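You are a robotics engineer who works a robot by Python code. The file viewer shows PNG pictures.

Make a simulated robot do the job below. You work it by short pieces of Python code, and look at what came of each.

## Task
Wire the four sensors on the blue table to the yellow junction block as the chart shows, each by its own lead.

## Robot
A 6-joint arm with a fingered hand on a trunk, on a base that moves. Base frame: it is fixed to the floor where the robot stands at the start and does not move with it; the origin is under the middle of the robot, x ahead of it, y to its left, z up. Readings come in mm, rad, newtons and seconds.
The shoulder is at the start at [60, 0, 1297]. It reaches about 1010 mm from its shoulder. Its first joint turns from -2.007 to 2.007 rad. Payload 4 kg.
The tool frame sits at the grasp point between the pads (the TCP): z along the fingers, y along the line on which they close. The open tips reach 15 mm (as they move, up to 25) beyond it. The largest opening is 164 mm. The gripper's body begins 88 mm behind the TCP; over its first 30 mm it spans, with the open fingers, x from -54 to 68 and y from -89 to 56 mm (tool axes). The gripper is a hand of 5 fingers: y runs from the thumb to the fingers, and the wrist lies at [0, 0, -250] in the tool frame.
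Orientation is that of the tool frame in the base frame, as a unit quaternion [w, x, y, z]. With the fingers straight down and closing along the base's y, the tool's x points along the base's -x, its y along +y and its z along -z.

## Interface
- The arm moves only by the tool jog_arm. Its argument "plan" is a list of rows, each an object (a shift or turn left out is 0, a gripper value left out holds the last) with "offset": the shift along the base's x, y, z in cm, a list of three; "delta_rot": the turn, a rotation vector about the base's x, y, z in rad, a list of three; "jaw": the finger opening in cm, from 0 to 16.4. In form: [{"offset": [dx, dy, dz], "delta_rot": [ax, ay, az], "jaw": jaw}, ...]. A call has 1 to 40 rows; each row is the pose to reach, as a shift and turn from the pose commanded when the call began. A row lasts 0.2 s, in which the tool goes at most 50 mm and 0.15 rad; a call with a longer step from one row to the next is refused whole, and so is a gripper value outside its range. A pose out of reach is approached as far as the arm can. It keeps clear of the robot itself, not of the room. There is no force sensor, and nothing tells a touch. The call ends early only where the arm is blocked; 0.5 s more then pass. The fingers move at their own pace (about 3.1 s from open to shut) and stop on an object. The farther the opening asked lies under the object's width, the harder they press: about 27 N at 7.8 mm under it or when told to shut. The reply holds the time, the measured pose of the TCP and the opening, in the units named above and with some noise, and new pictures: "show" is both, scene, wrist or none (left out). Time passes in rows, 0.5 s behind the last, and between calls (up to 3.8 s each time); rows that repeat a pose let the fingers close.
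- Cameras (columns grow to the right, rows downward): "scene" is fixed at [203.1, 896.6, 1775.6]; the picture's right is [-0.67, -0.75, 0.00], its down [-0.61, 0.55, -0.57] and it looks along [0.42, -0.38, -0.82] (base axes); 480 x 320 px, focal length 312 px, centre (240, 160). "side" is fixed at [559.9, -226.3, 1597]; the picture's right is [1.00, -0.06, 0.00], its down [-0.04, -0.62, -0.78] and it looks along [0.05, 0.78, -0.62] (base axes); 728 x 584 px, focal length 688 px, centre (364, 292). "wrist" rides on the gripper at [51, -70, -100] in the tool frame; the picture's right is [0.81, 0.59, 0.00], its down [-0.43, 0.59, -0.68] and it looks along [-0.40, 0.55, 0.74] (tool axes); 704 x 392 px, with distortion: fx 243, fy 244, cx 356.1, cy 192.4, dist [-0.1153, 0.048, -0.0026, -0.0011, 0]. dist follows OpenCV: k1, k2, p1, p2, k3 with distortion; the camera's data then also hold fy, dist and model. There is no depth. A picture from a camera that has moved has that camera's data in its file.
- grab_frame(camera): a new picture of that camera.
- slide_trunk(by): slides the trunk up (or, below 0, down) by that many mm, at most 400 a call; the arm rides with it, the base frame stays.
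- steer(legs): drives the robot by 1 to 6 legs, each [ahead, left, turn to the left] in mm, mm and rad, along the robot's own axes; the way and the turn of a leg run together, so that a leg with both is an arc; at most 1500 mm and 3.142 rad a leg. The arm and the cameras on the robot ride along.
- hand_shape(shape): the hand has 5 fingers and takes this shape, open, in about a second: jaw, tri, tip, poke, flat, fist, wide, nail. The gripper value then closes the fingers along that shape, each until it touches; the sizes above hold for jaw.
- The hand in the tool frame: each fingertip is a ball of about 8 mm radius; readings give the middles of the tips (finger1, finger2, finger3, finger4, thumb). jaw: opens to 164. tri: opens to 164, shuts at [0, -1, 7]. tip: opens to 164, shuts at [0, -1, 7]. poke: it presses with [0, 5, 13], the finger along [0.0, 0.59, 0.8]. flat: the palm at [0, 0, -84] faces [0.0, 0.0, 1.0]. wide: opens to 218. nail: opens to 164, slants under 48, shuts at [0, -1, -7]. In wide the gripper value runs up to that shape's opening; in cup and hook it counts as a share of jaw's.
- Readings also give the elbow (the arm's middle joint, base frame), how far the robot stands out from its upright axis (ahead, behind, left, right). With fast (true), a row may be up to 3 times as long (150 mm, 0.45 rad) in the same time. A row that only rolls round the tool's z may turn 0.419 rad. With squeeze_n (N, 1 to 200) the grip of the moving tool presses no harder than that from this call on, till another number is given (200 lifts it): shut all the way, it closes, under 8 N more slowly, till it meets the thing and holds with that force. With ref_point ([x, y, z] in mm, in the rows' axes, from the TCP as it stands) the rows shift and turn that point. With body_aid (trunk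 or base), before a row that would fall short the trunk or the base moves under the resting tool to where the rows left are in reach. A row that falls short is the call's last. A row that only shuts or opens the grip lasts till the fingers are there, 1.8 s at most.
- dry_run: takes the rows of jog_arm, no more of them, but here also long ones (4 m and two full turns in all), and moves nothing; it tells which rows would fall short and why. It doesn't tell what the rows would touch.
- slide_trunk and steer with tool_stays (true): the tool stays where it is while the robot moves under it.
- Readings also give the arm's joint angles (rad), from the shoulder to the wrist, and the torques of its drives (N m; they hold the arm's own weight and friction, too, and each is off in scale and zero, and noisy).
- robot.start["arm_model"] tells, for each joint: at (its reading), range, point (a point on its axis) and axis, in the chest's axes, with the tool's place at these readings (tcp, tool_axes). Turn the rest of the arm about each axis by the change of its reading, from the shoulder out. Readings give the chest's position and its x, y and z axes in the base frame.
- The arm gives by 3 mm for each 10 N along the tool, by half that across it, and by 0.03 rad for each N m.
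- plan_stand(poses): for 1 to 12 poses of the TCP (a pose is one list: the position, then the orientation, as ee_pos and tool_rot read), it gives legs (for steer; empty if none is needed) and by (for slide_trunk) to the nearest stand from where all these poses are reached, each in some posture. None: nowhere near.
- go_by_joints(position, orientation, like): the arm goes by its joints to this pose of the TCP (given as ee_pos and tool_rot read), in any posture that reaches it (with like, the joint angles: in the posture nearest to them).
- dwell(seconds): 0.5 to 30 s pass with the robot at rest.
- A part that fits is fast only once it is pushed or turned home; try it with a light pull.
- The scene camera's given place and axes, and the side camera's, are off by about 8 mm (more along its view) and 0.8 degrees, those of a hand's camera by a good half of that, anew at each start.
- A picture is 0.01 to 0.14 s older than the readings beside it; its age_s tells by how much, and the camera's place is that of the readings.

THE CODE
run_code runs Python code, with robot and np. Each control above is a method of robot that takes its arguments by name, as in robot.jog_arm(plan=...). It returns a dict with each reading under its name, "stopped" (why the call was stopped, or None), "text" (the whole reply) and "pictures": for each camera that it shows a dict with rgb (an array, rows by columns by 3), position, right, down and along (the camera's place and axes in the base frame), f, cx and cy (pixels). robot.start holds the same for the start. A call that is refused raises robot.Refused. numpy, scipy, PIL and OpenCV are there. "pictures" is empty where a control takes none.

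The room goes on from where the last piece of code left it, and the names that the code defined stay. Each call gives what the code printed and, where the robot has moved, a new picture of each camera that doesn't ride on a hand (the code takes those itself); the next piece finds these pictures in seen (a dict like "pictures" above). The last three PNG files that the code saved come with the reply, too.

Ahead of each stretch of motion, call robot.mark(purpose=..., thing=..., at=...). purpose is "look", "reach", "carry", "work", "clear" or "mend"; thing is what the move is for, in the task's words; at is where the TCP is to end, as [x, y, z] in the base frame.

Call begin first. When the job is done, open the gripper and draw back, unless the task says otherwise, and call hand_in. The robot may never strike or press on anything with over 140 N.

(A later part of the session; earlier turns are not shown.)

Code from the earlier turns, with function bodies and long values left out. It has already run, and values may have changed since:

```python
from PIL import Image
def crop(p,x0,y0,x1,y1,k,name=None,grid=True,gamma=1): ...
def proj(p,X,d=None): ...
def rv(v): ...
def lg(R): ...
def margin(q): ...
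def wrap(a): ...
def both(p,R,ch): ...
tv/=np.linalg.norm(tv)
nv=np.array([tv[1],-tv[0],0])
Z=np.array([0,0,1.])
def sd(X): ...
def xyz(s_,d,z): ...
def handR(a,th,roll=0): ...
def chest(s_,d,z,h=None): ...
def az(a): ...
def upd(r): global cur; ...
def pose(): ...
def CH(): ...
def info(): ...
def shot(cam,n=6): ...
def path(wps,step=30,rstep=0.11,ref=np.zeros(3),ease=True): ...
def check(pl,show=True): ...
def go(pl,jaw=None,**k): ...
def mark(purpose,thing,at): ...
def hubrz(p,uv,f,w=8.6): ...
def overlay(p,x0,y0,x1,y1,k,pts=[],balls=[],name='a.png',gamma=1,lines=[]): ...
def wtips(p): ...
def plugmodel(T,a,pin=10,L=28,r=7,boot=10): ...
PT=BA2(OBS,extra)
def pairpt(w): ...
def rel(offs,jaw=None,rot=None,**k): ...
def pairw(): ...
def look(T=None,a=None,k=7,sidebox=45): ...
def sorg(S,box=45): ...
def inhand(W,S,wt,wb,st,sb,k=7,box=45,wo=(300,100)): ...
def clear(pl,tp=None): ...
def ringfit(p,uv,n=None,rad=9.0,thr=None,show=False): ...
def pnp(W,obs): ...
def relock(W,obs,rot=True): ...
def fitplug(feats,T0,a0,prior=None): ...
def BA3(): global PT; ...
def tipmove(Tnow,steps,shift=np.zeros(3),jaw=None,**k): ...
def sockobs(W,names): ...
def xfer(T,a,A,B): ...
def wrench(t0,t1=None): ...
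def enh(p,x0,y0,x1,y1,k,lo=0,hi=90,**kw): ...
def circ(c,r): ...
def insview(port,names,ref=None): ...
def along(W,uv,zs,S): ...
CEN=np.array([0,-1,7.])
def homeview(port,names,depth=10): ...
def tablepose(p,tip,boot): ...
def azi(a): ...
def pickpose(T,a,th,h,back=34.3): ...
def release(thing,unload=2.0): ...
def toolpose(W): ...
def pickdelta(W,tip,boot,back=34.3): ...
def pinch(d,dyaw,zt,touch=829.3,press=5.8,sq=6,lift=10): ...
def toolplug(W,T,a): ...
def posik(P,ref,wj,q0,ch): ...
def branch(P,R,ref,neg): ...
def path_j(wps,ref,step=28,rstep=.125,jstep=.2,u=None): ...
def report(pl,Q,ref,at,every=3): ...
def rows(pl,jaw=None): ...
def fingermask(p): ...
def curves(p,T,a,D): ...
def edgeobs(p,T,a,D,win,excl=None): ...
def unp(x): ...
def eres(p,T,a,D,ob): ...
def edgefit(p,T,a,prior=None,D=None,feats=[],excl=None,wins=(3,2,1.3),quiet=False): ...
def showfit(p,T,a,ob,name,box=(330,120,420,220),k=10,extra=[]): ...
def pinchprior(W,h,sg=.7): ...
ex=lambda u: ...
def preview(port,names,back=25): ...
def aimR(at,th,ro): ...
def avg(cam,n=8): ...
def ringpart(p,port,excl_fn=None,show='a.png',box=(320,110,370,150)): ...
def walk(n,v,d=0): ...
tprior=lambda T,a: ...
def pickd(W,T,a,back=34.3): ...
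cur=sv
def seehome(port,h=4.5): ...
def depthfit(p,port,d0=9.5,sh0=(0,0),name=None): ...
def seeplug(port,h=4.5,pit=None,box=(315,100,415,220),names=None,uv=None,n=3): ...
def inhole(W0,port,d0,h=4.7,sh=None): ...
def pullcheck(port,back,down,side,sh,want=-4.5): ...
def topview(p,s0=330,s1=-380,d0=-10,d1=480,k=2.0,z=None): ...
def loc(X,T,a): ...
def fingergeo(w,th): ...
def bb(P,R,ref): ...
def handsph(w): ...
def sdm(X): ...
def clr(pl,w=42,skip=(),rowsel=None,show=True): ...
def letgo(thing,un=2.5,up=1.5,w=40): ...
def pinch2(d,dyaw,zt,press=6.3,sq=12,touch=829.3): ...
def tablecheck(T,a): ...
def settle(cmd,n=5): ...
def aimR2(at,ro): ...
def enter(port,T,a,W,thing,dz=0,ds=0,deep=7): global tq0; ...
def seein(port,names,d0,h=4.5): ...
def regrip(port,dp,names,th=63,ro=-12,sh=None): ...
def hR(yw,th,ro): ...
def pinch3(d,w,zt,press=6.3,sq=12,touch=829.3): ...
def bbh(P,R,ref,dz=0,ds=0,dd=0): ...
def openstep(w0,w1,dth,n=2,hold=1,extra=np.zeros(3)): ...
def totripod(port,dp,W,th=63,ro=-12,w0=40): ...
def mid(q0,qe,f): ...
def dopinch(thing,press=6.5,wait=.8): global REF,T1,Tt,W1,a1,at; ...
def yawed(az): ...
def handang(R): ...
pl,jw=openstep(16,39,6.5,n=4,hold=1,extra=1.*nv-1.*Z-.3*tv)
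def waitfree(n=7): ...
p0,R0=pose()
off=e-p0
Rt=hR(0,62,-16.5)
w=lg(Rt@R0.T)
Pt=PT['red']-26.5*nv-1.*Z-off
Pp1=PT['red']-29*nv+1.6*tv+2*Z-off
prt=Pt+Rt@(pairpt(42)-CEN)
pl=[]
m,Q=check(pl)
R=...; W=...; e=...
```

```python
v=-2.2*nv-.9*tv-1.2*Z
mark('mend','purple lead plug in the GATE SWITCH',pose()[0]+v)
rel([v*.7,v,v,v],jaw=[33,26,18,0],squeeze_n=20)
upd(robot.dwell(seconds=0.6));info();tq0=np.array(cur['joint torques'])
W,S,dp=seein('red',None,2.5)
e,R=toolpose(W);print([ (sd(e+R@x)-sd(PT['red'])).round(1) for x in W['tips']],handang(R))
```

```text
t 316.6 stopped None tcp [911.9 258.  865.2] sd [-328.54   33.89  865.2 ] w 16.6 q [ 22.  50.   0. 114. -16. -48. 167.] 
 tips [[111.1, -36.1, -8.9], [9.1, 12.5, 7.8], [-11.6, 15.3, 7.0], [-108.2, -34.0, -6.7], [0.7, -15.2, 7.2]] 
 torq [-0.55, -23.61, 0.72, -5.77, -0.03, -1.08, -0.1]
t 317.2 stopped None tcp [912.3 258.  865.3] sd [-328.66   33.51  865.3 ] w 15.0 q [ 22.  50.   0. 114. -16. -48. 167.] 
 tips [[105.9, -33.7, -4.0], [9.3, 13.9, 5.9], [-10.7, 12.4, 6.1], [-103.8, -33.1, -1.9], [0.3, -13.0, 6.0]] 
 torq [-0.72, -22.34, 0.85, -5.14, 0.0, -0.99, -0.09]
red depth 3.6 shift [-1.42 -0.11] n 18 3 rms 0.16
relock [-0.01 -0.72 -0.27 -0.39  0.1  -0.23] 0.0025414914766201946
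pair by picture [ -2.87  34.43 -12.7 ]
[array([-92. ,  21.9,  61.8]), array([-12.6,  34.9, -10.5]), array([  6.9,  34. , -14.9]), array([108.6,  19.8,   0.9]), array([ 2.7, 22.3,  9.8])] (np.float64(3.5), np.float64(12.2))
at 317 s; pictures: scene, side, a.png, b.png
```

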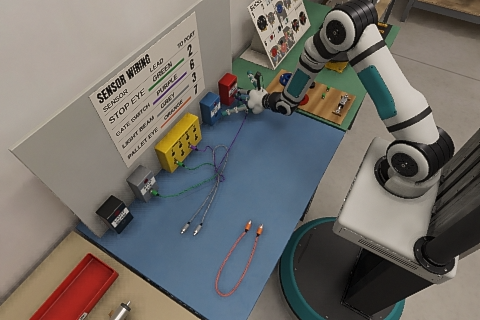

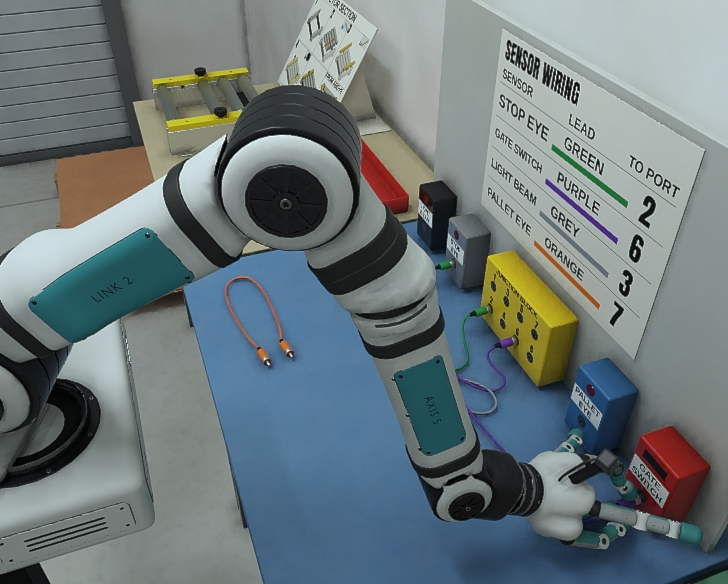

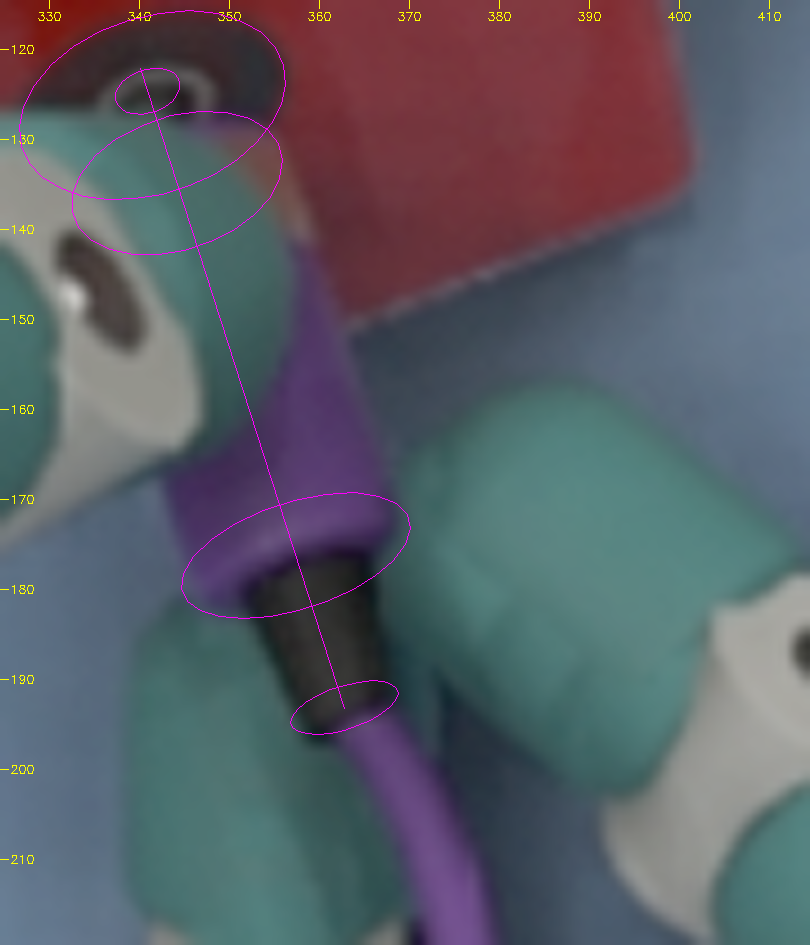

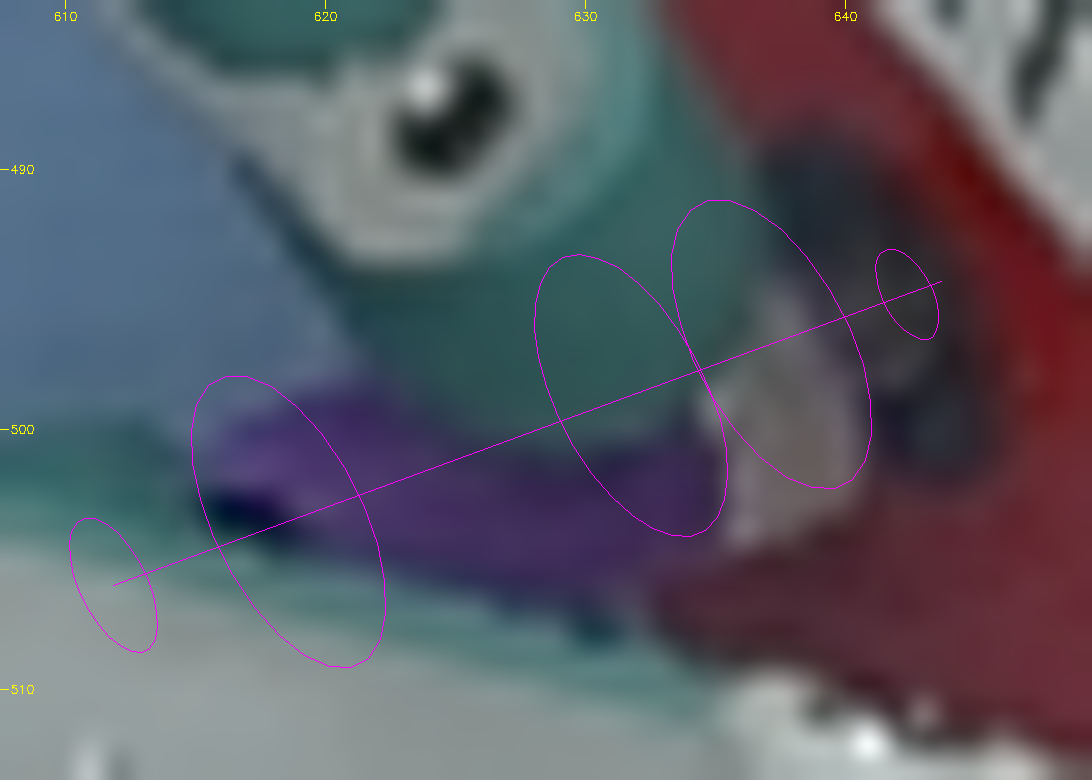

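```python
info()
W,S,dp=seein('red',None,3.)
print(dp)
Image.fromarray(W['rgb']).save('c.png')
```

```text
t 317.2 stopped None tcp [912.3 258.  865.3] sd [-328.66   33.51  865.3 ] w 15.0 q [ 22.  50.   0. 114. -16. -48. 167.] 
 tips [[105.9, -33.7, -4.0], [9.3, 13.9, 5.9], [-10.7, 12.4, 6.1], [-103.8, -33.1, -1.9], [0.3, -13.0, 6.0]] 
 torq [-0.72, -22.34, 0.85, -5.14, 0.0, -0.99, -0.09]
red depth 3.52 shift [-1.33 -0.11] n 18 3 rms 0.11
relock [-0.02 -0.67 -0.26 -0.37  0.09 -0.21] 0.002373435606955354
pair by picture [ -2.82  34.42 -12.69]
3.5185835541948838
at 317 s; pictures: a.png, b.png, c.png
```

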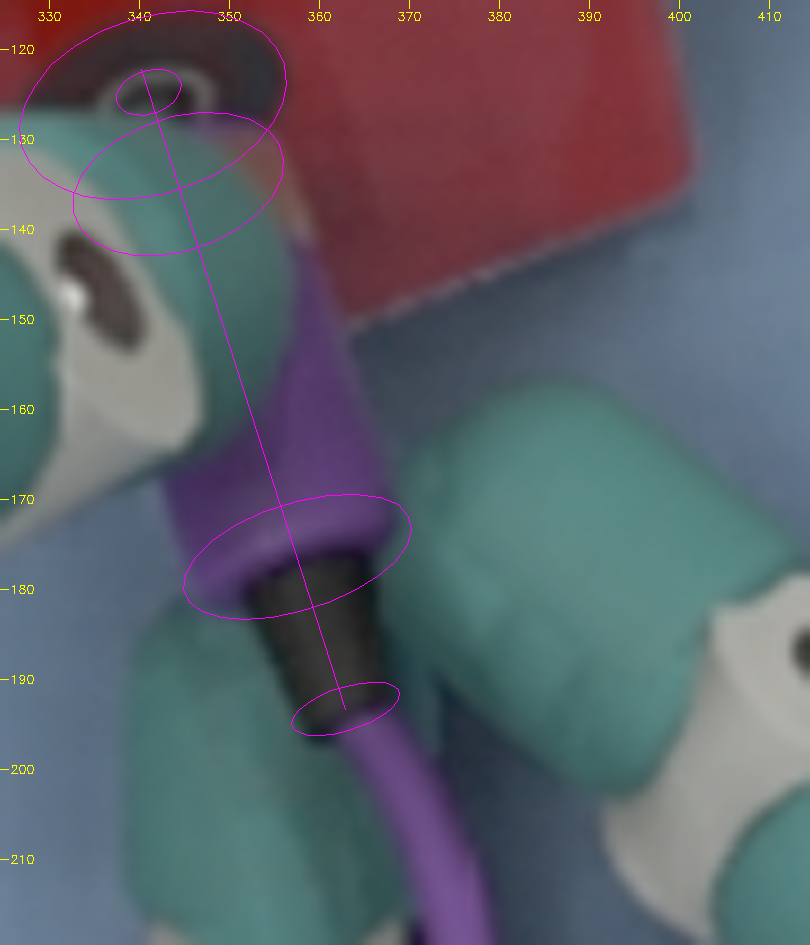

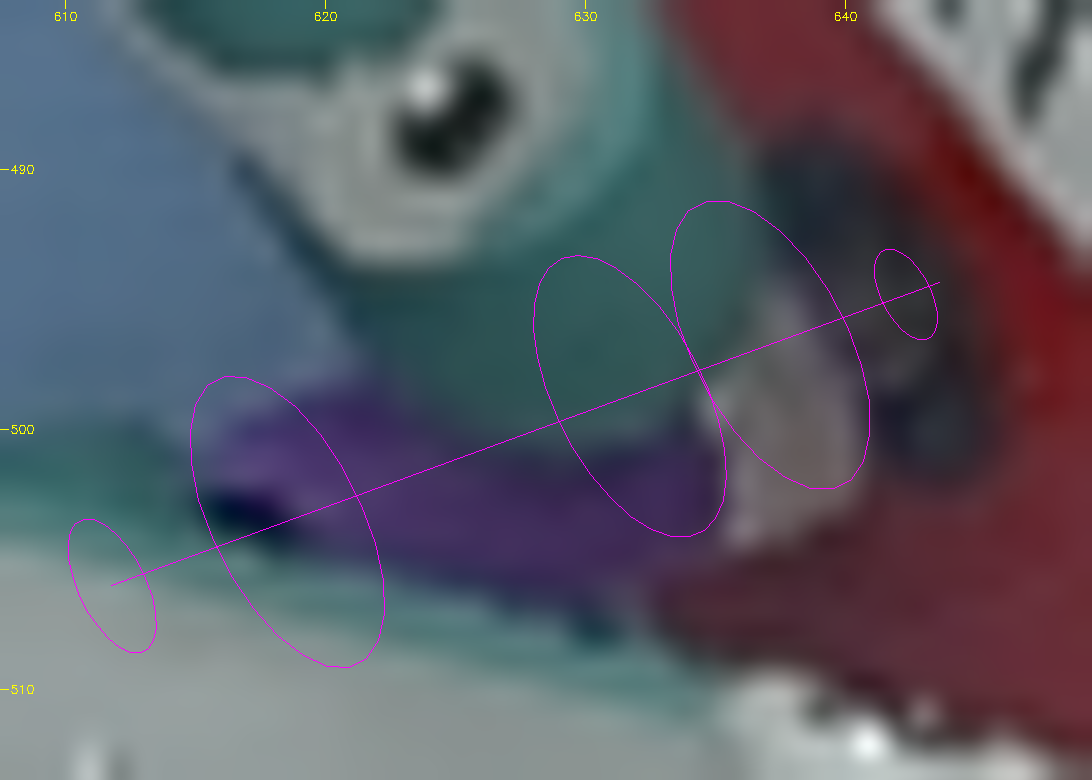

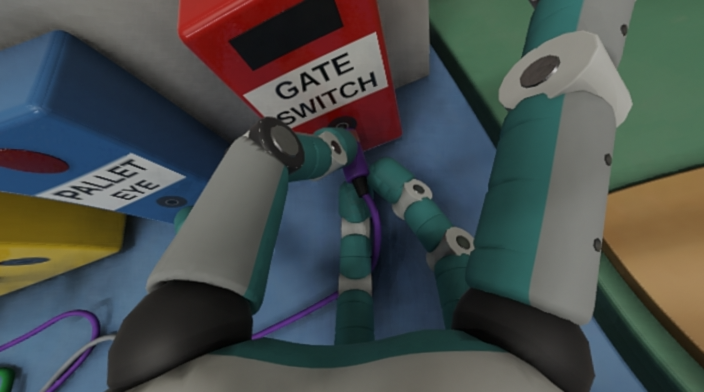

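```python
W=shot('wrist',8);S=shot('side',10)
crop(W,325,112,385,202,12,'a.png',gamma=.5)
crop(S,605,480,655,515,24,'b.png',gamma=.6)
print(proj(S,PT['red']),proj(W,PT['red']))
for n,v in (('Z',Z),('tv',tv),('nv',nv)):
    print(n,proj(S,PT['red']+v)-proj(S,PT['red']),proj(W,PT['red']+v)-proj(W,PT['red']))
```

```text
[641.33 495.18] [342.93 126.76]
Z [ 0.2  -0.48] [-0.54 -0.96]
tv [-0.52 -0.63] [-1.55  0.66]
nv [ 0.65 -0.24] [-0.42 -1.29]
at 317 s; pictures: a.png, b.png
```

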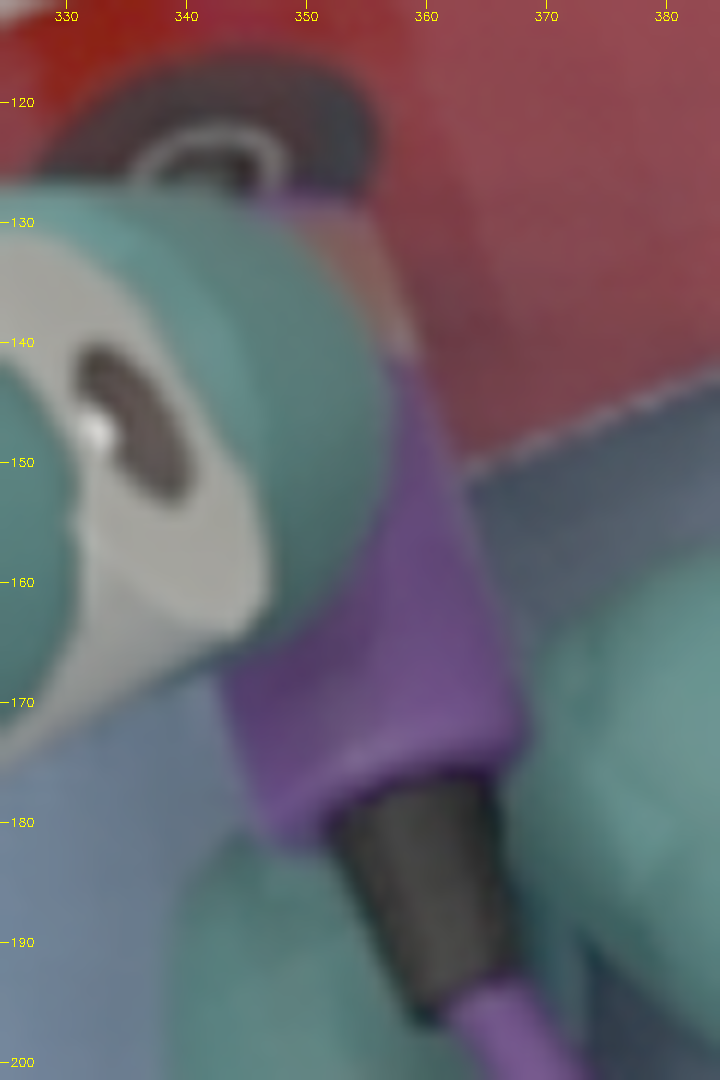

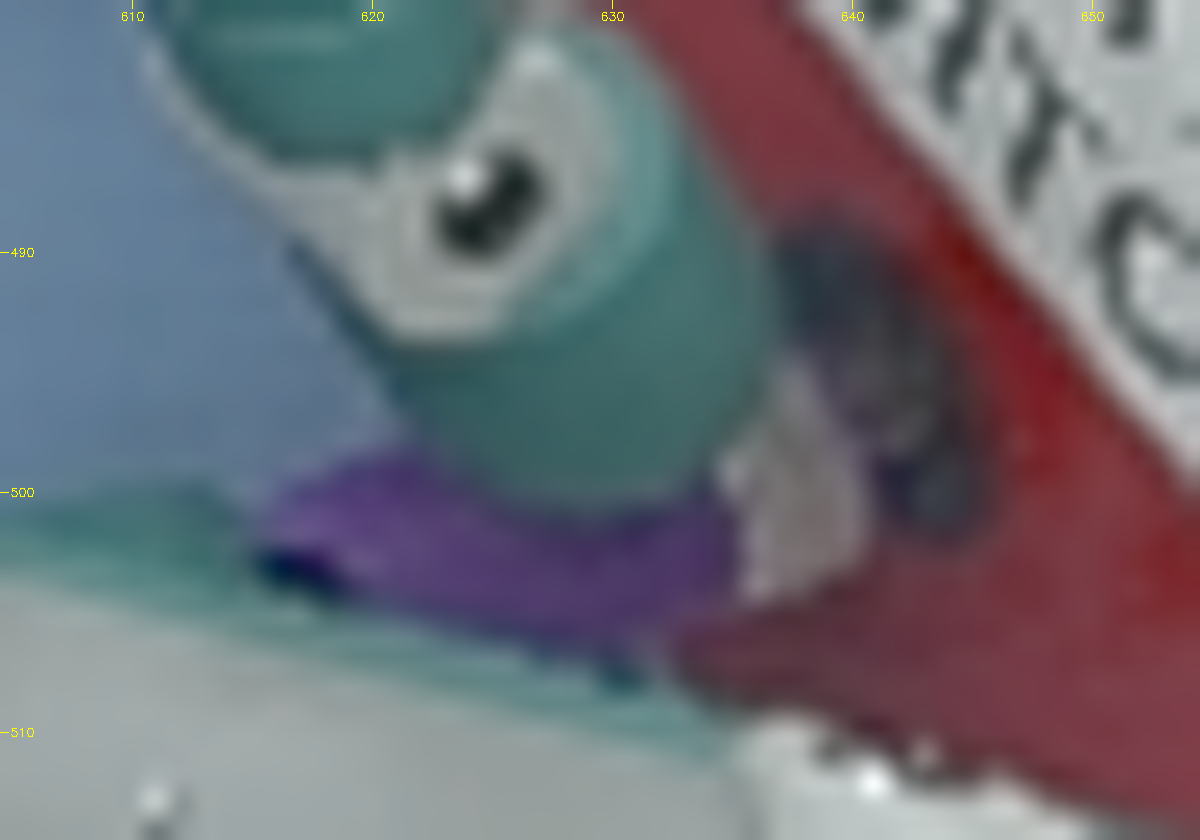

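```python
tq0=np.array(cur['joint torques'])
mark('work','purple lead plug into GATE SWITCH',pose()[0]+9*nv+3.5*Z)
rel([2*Z+.3*tv+.5*nv,3.2*Z+.5*tv+2.5*nv,3.6*Z+.5*tv+5.5*nv,4*Z+.5*tv+8.5*nv]);wrench(tq0)
print(wtips({'pose':pose(),'tips':np.array(cur['fingertips'])}).shape)
W,S,dp=seein('red',None,7.)
print([ (sd(x)-sd(PT['red'])).round(1) for x in wtips(W)])
```

```text
t 318.5 stopped None tcp [915.6 260.  867.5] sd [-327.71   29.77  867.5 ] w 16.1 q [ 21.  49.   0. 113. -16. -47. 167.] 
 tips [[94.9, -30.6, 3.2], [8.0, 10.9, 5.7], [-10.4, 13.8, 6.1], [-93.4, -29.6, 3.3], [0.1, -10.0, 4.2]] 
 torq [-2.63, -25.61, 0.69, -10.48, 0.0, -1.96, -0.09]
force by hand: push 12.9 left -1.4 up -2.6
(5, 3)
red depth 3.85 shift [-1.41 -2.57] n 20 6 rms 0.15
relock [-1.13 -0.53 -0.95 -0.42  0.86  0.01] 0.004481144103266388
pair by picture [-0.31 31.89 -8.84]
[array([-81.7,  13.6,  56.2]), array([-9.2, 30.7, -4.8]), array([  7.7,  31.7, -12.7]), array([98.5, 13.9,  1.7]), array([ 3.8, 22.3, 11.3])]
at 319 s; pictures: scene, side, a.png, b.png
```

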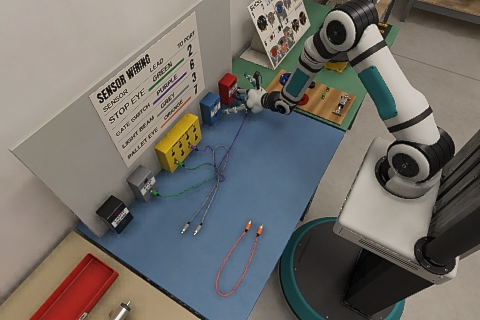

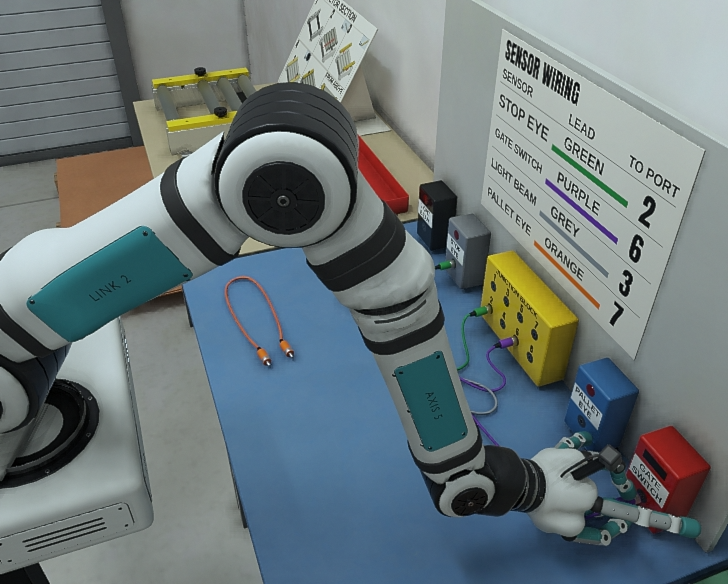

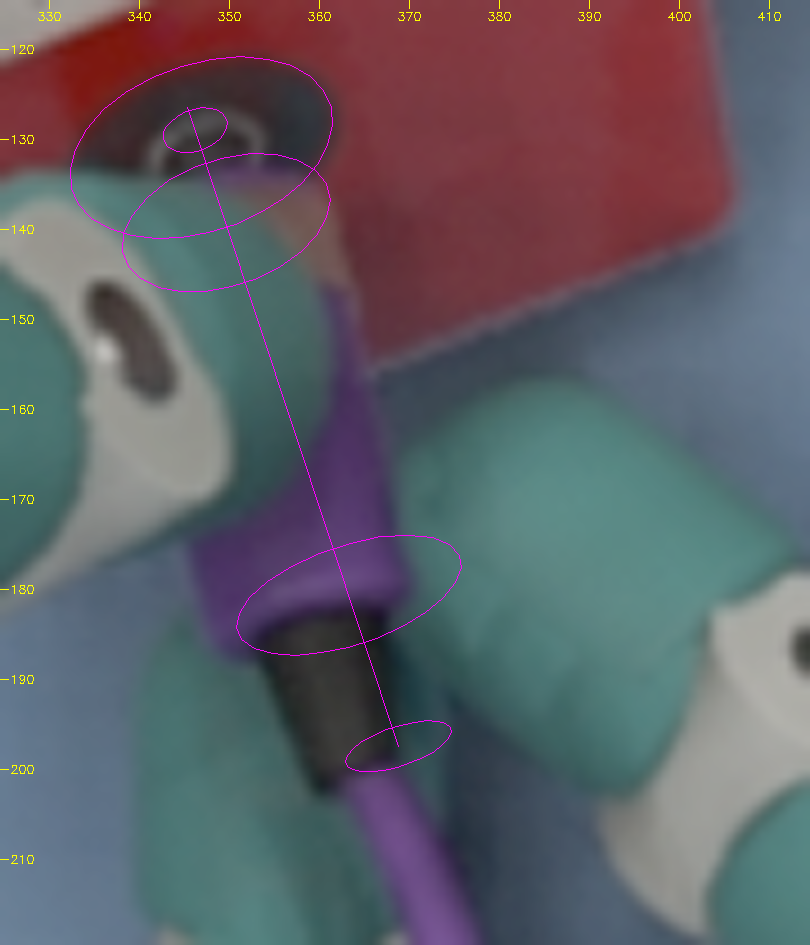

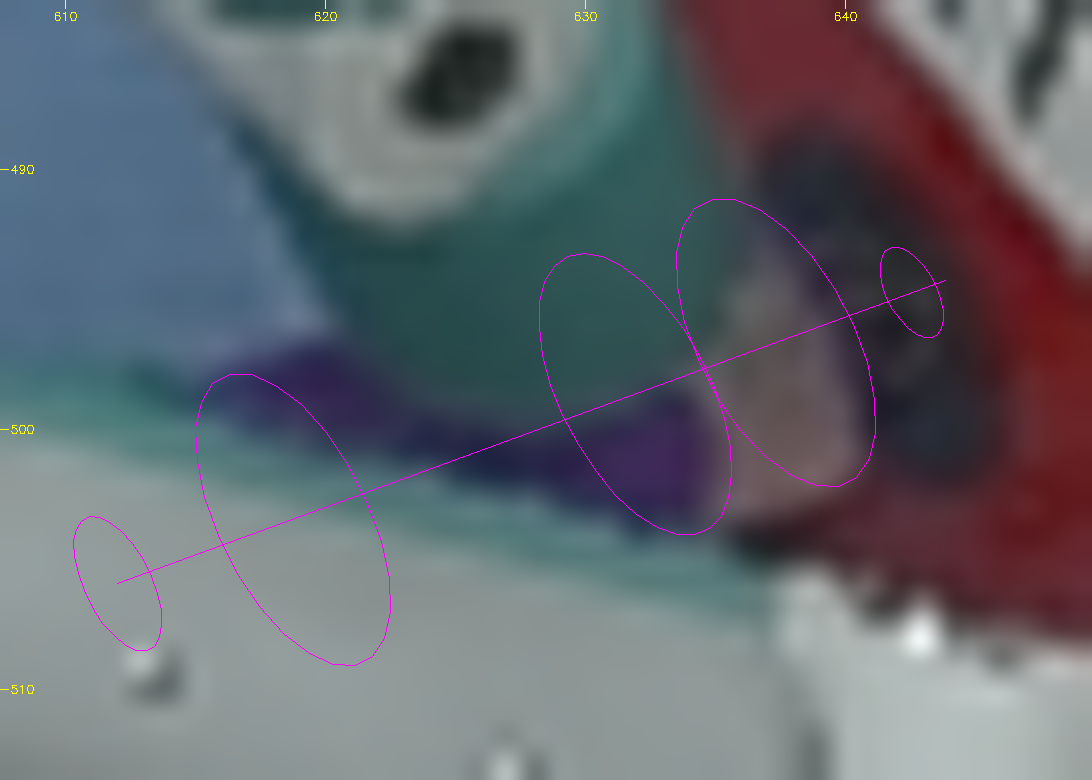

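```python
rel([-1.5*nv-1.5*tv+.3*Z,-2*nv-3.3*tv+.8*Z]);wrench(tq0)
W,S,dp=seein('red',None,4.)
print([ (sd(x)-sd(PT['red'])).round(1) for x in wtips(W)])
```

```text
t 319.3 stopped None tcp [917.6 258.3 867.7] sd [-329.92   28.35  867.7 ] w 15.8 q [ 22.  49.   0. 113. -16. -47. 167.] 
 tips [[90.9, -29.1, 4.6], [8.0, 10.9, 5.7], [-10.4, 13.8, 6.1], [-88.4, -28.3, 4.9], [-0.1, -9.5, 3.9]] 
 torq [0.26, -23.61, 0.87, -8.96, 0.43, -1.17, -0.03]
force by hand: push 9.2 left -4.1 up -4.0
red depth 6.2 shift [-0.47 -0.95] n 17 2 rms 0.14
relock [-0.42 -0.17 -0.34 -0.14  0.31  0.02] 0.0016677657085892863
pair by picture [-2.77 29.77 -7.98]
[array([-80.6,  11.7,  53.6]), array([-11.4,  29.3,  -4.6]), array([  5.4,  30.3, -12.5]), array([91. , 11.7,  1.4]), array([ 1.7, 21.4, 11.2])]
at 319 s; pictures: scene, side, a.png, b.png
```

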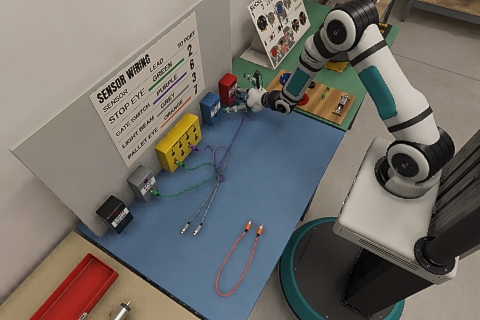

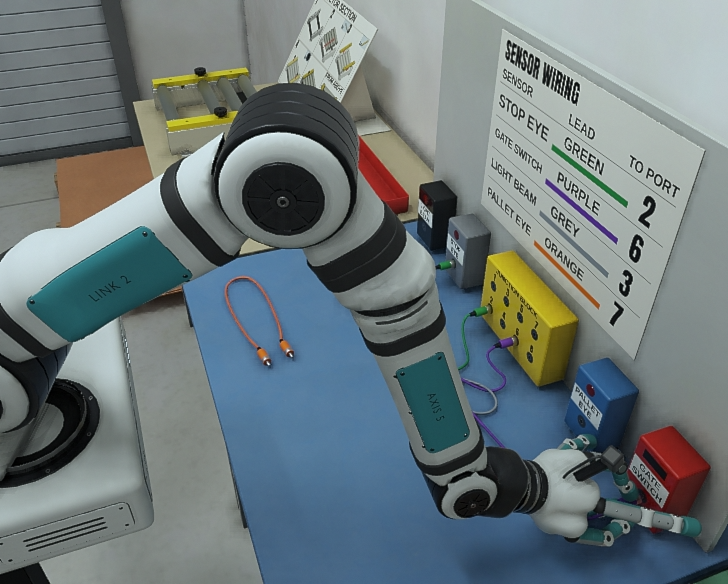

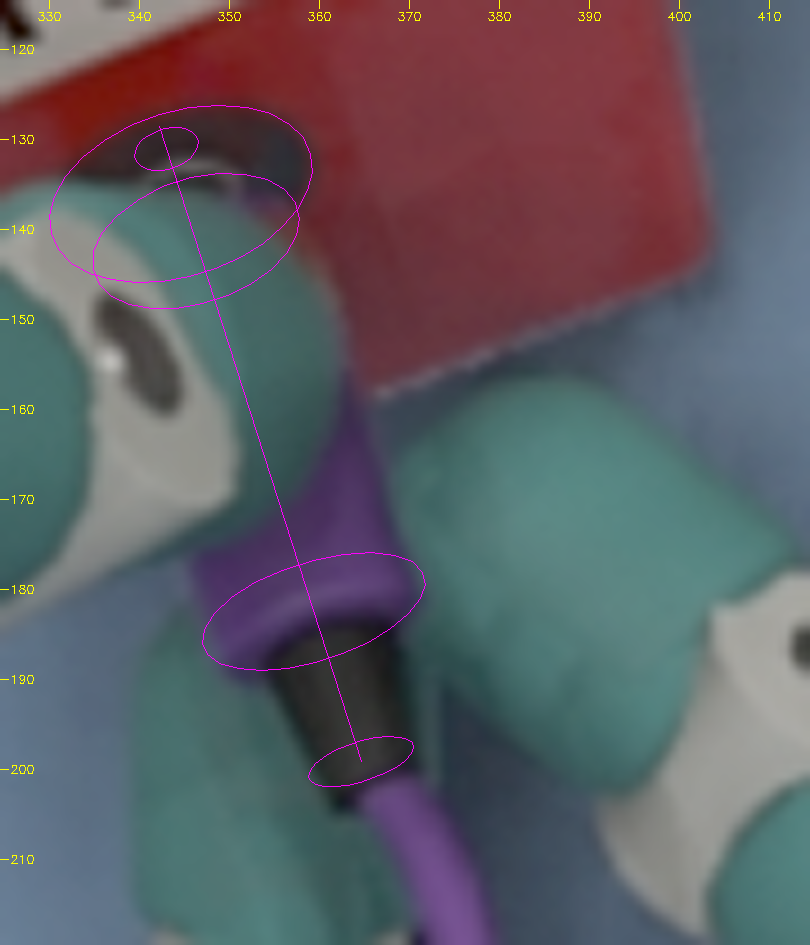

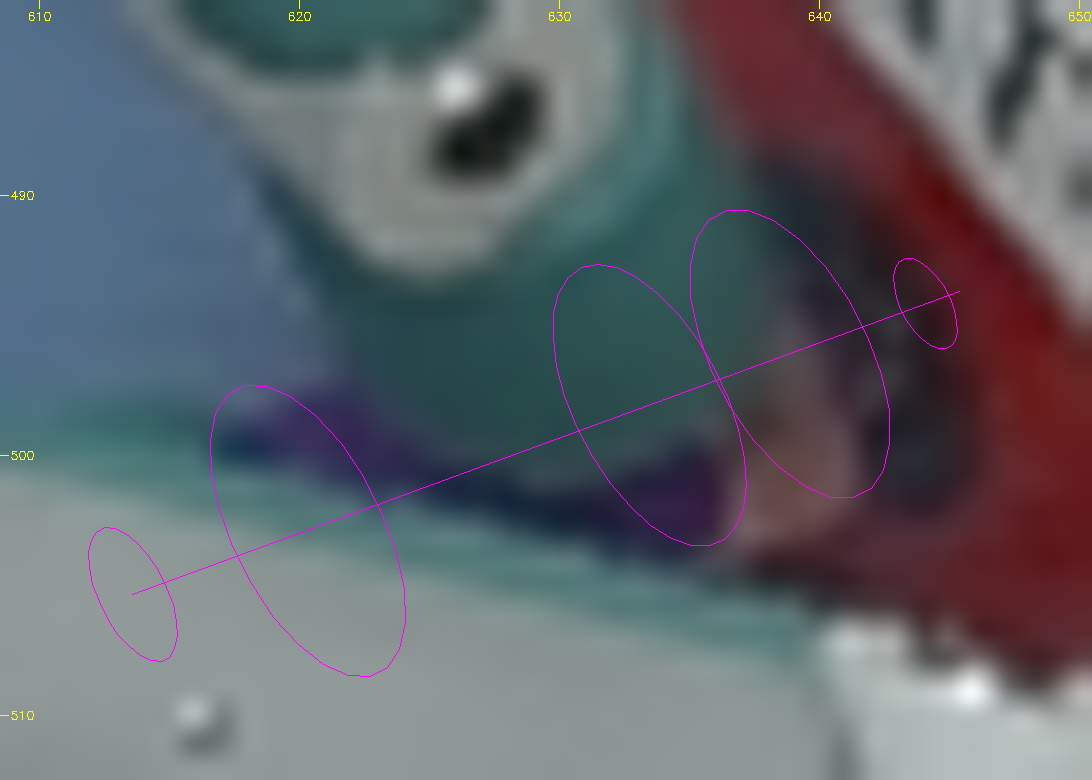

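```python
rel([2*nv+.9*Z-.1*tv,4.5*nv+1.8*Z-.3*tv,6.5*nv+2.3*Z-.4*tv]);wrench(tq0)
W,S,dp=seein('red',None,8.5)
print([ (sd(x)-sd(PT['red'])).round(1) for x in wtips(W)])
```

```text
t 320.2 stopped None tcp [920.2 259.1 871.1] sd [-329.91   25.63  871.1 ] w 15.9 q [ 22.  49.   0. 112. -16. -46. 167.] 
 tips [[88.9, -28.9, 5.0], [9.5, 11.1, 6.5], [-10.4, 13.8, 6.1], [-88.4, -28.3, 4.9], [0.5, -7.4, 3.7]] 
 torq [-2.03, -26.1, 0.75, -11.49, 0.14, -1.78, -0.06]
force by hand: push 15.6 left -2.9 up -4.4
red depth 8.5 shift [-0.98 -2.  ] n 16 0 rms 0.31
relock [-0.91 -0.36 -0.7  -0.3   0.67  0.05] 0.0035936546777577405
pair by picture [-4.91 27.11 -5.71]
[array([-78.8,   8.5,  55.9]), array([-13. ,  26. ,  -1.3]), array([ 5.4, 27.6, -9.1]), array([91. ,  8.9,  4.8]), array([ 0.7, 19.8, 13. ])]
at 320 s; pictures: scene, side, a.png, b.png
```

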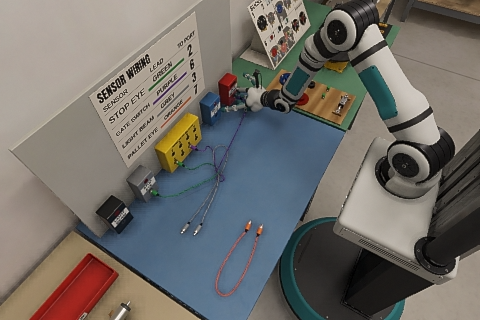

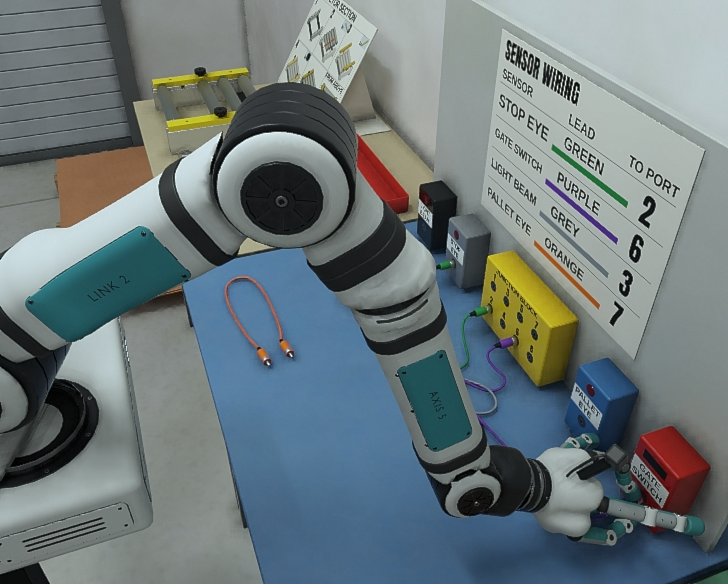

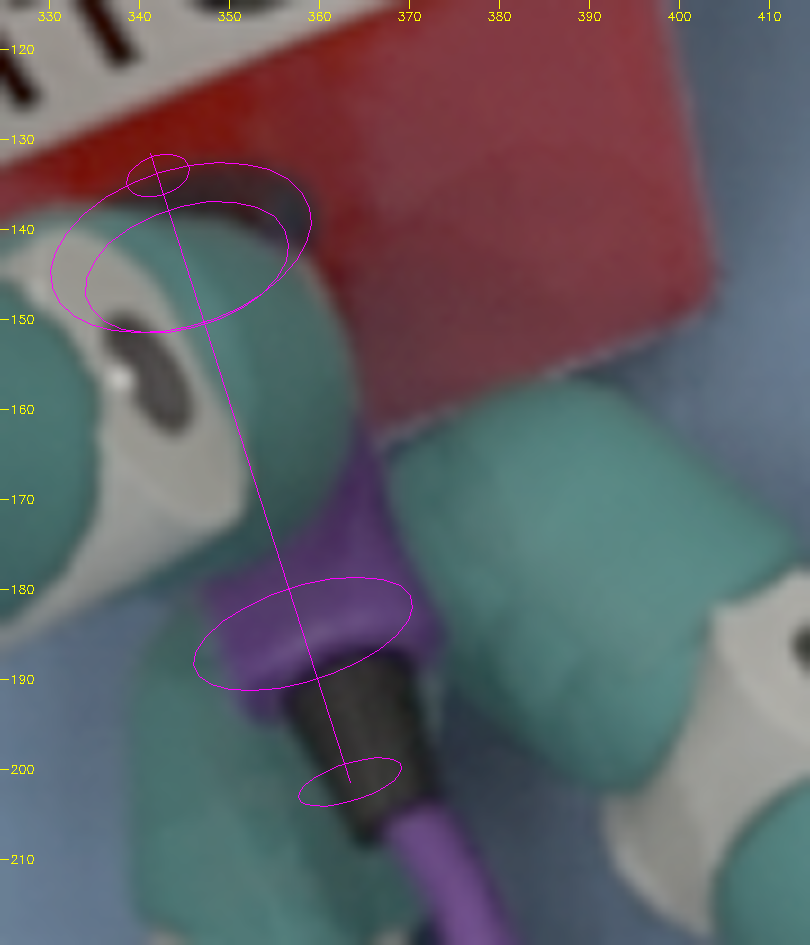

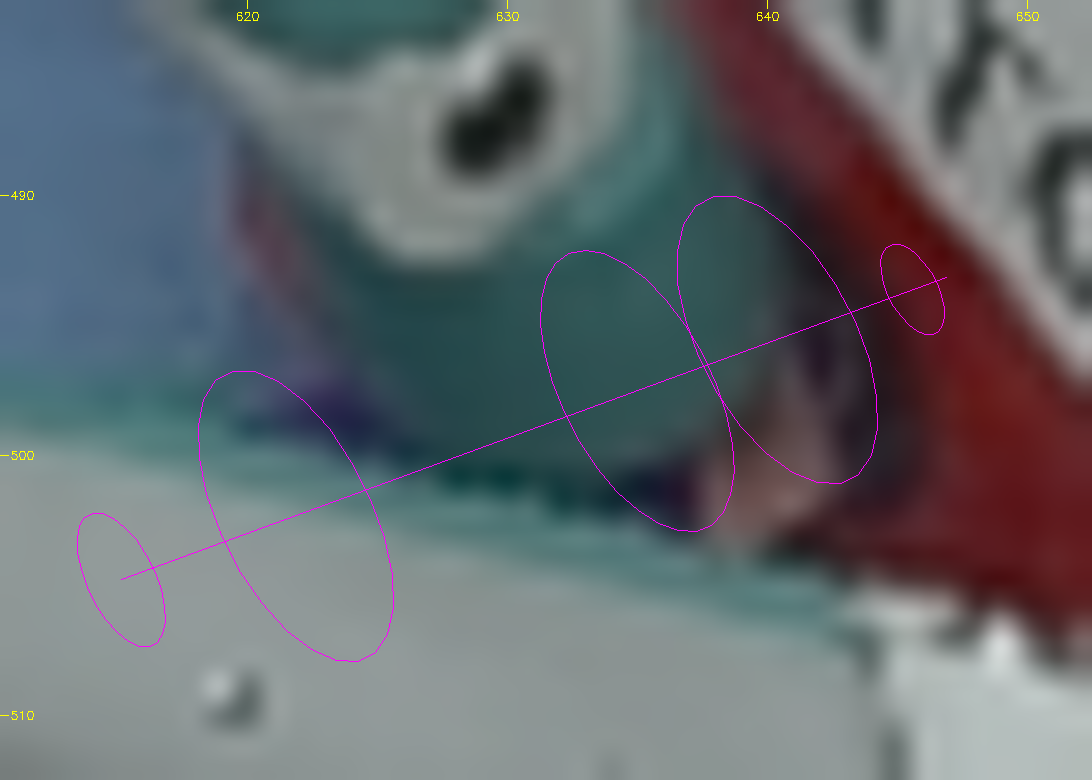

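```python
rel([1.2*tv+.5*nv,1.8*tv+2.5*nv+.2*Z,1.8*tv+4.5*nv+.5*Z]);wrench(tq0)
W,S,dp=seein('red',None,8.5)
print([ (sd(x)-sd(PT['red'])).round(1) for x in wtips(W)])
```

```text
t 321.2 stopped None tcp [921.9 260.  871.4] sd [-329.54   23.74  871.4 ] w 15.8 q [ 22.  49.   0. 112. -17. -45. 168.] 
 tips [[88.9, -28.9, 5.0], [9.9, 10.2, 5.7], [-9.7, 15.1, 5.3], [-90.5, -27.7, 4.4], [-0.2, -6.7, 1.6]] 
 torq [-3.99, -26.59, 0.68, -12.79, -0.08, -2.16, 0.14]
force by hand: push 20.0 left -1.5 up -5.3
red depth 9.6 shift [-1.08 -2.44] n 13 2 rms 0.12
relock [-1.13 -0.41 -0.82 -0.34  0.82  0.07] 0.004428987265725937
pair by picture [-3.86 26.21 -3.66]
[array([-78.5,   5.9,  55.9]), array([-12.6,  24.2,   0.2]), array([ 5. , 27.1, -9.3]), array([93.5,  8.7,  4.7]), array([ 1.8, 20.1, 13.5])]
at 321 s; pictures: scene, side, a.png, b.png
```

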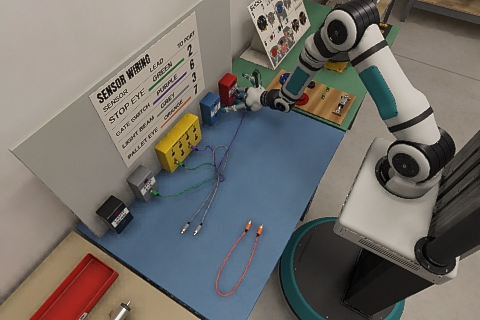

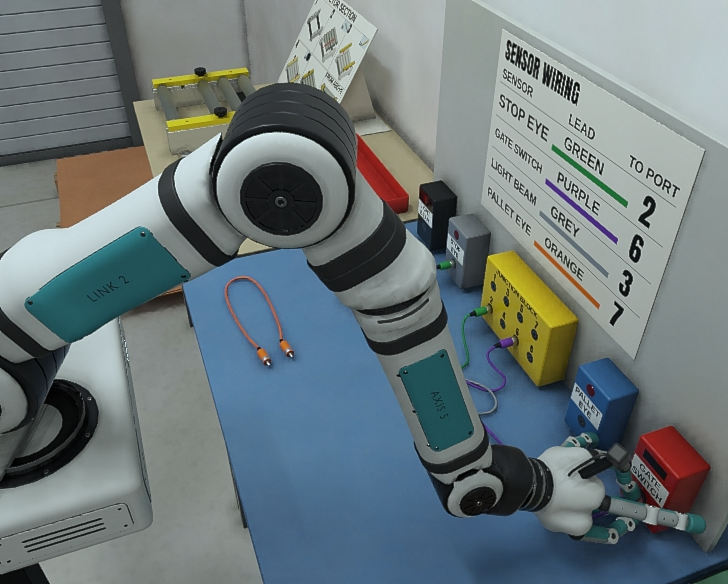

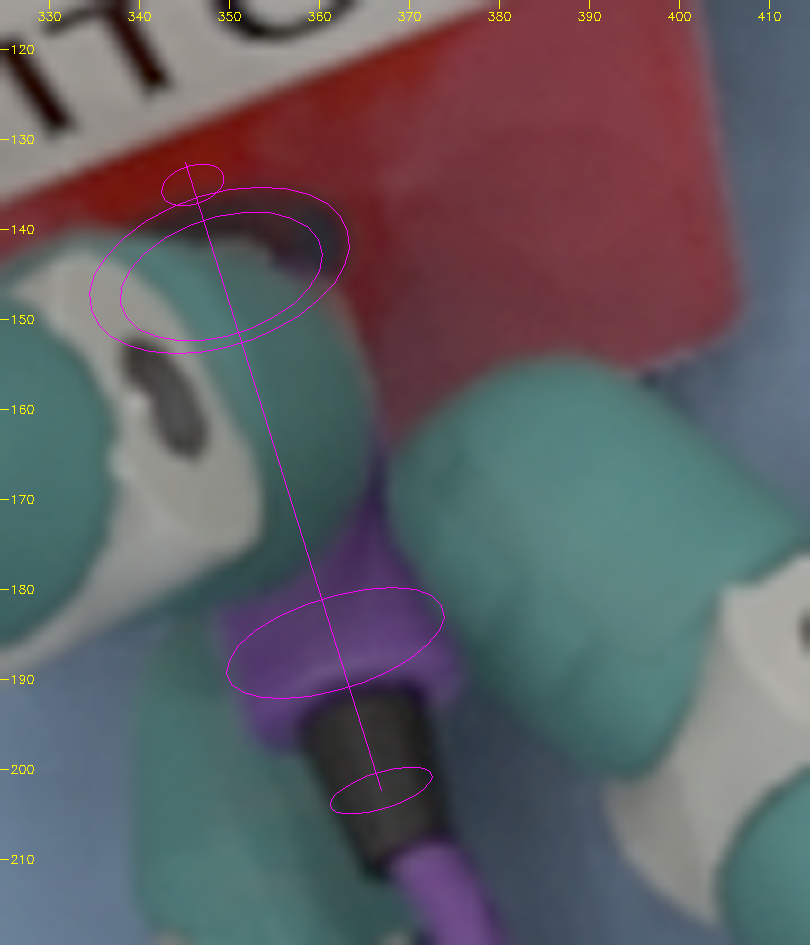

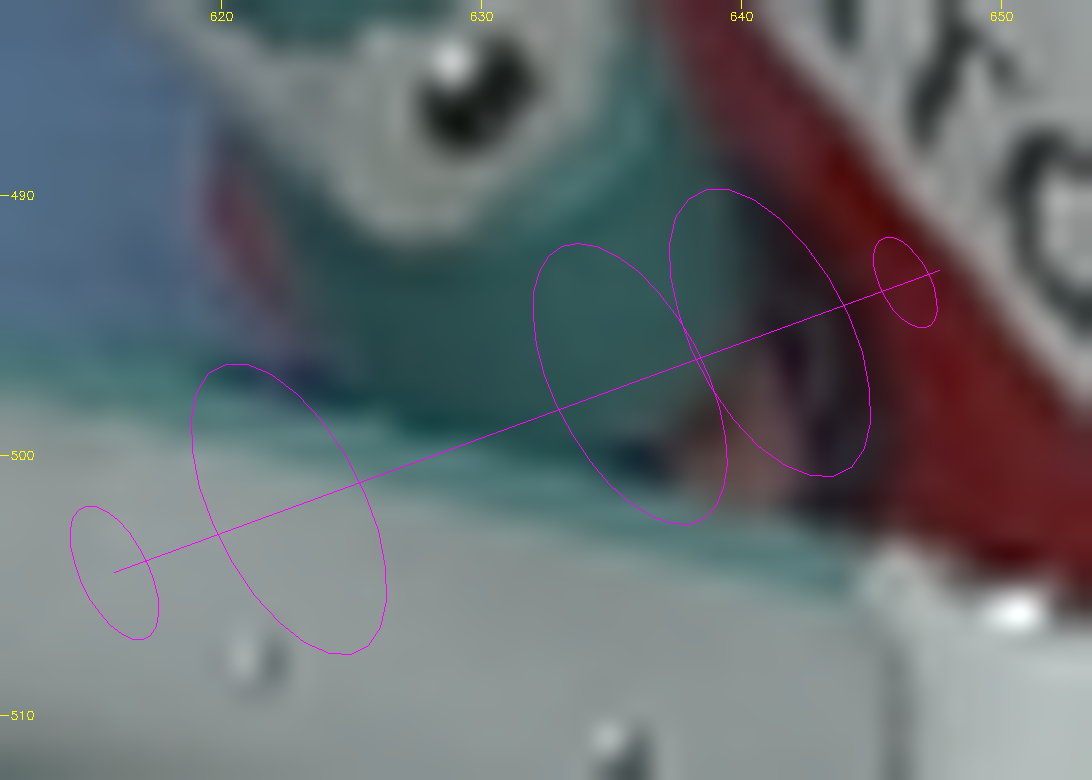

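```python
S=shot('side',8);W=shot('wrist',6)
tw=wtips(W)
a_=overlay(S,555,415,615,465,12,balls=[(x,8) for x in tw],name=None,gamma=.7)
b_=overlay(W,140,170,240,250,9,balls=[(x,8) for x in tw],name=None,gamma=.6)
Image.fromarray(a_).save('a.png');Image.fromarray(b_).save('b.png')
overlay(W,320,125,420,225,9,balls=[(x,8) for x in tw],name='c.png',gamma=.6)
print(CEN)
```

```text
[ 0. -1.  7.]
at 321 s; pictures: a.png, b.png, c.png
```

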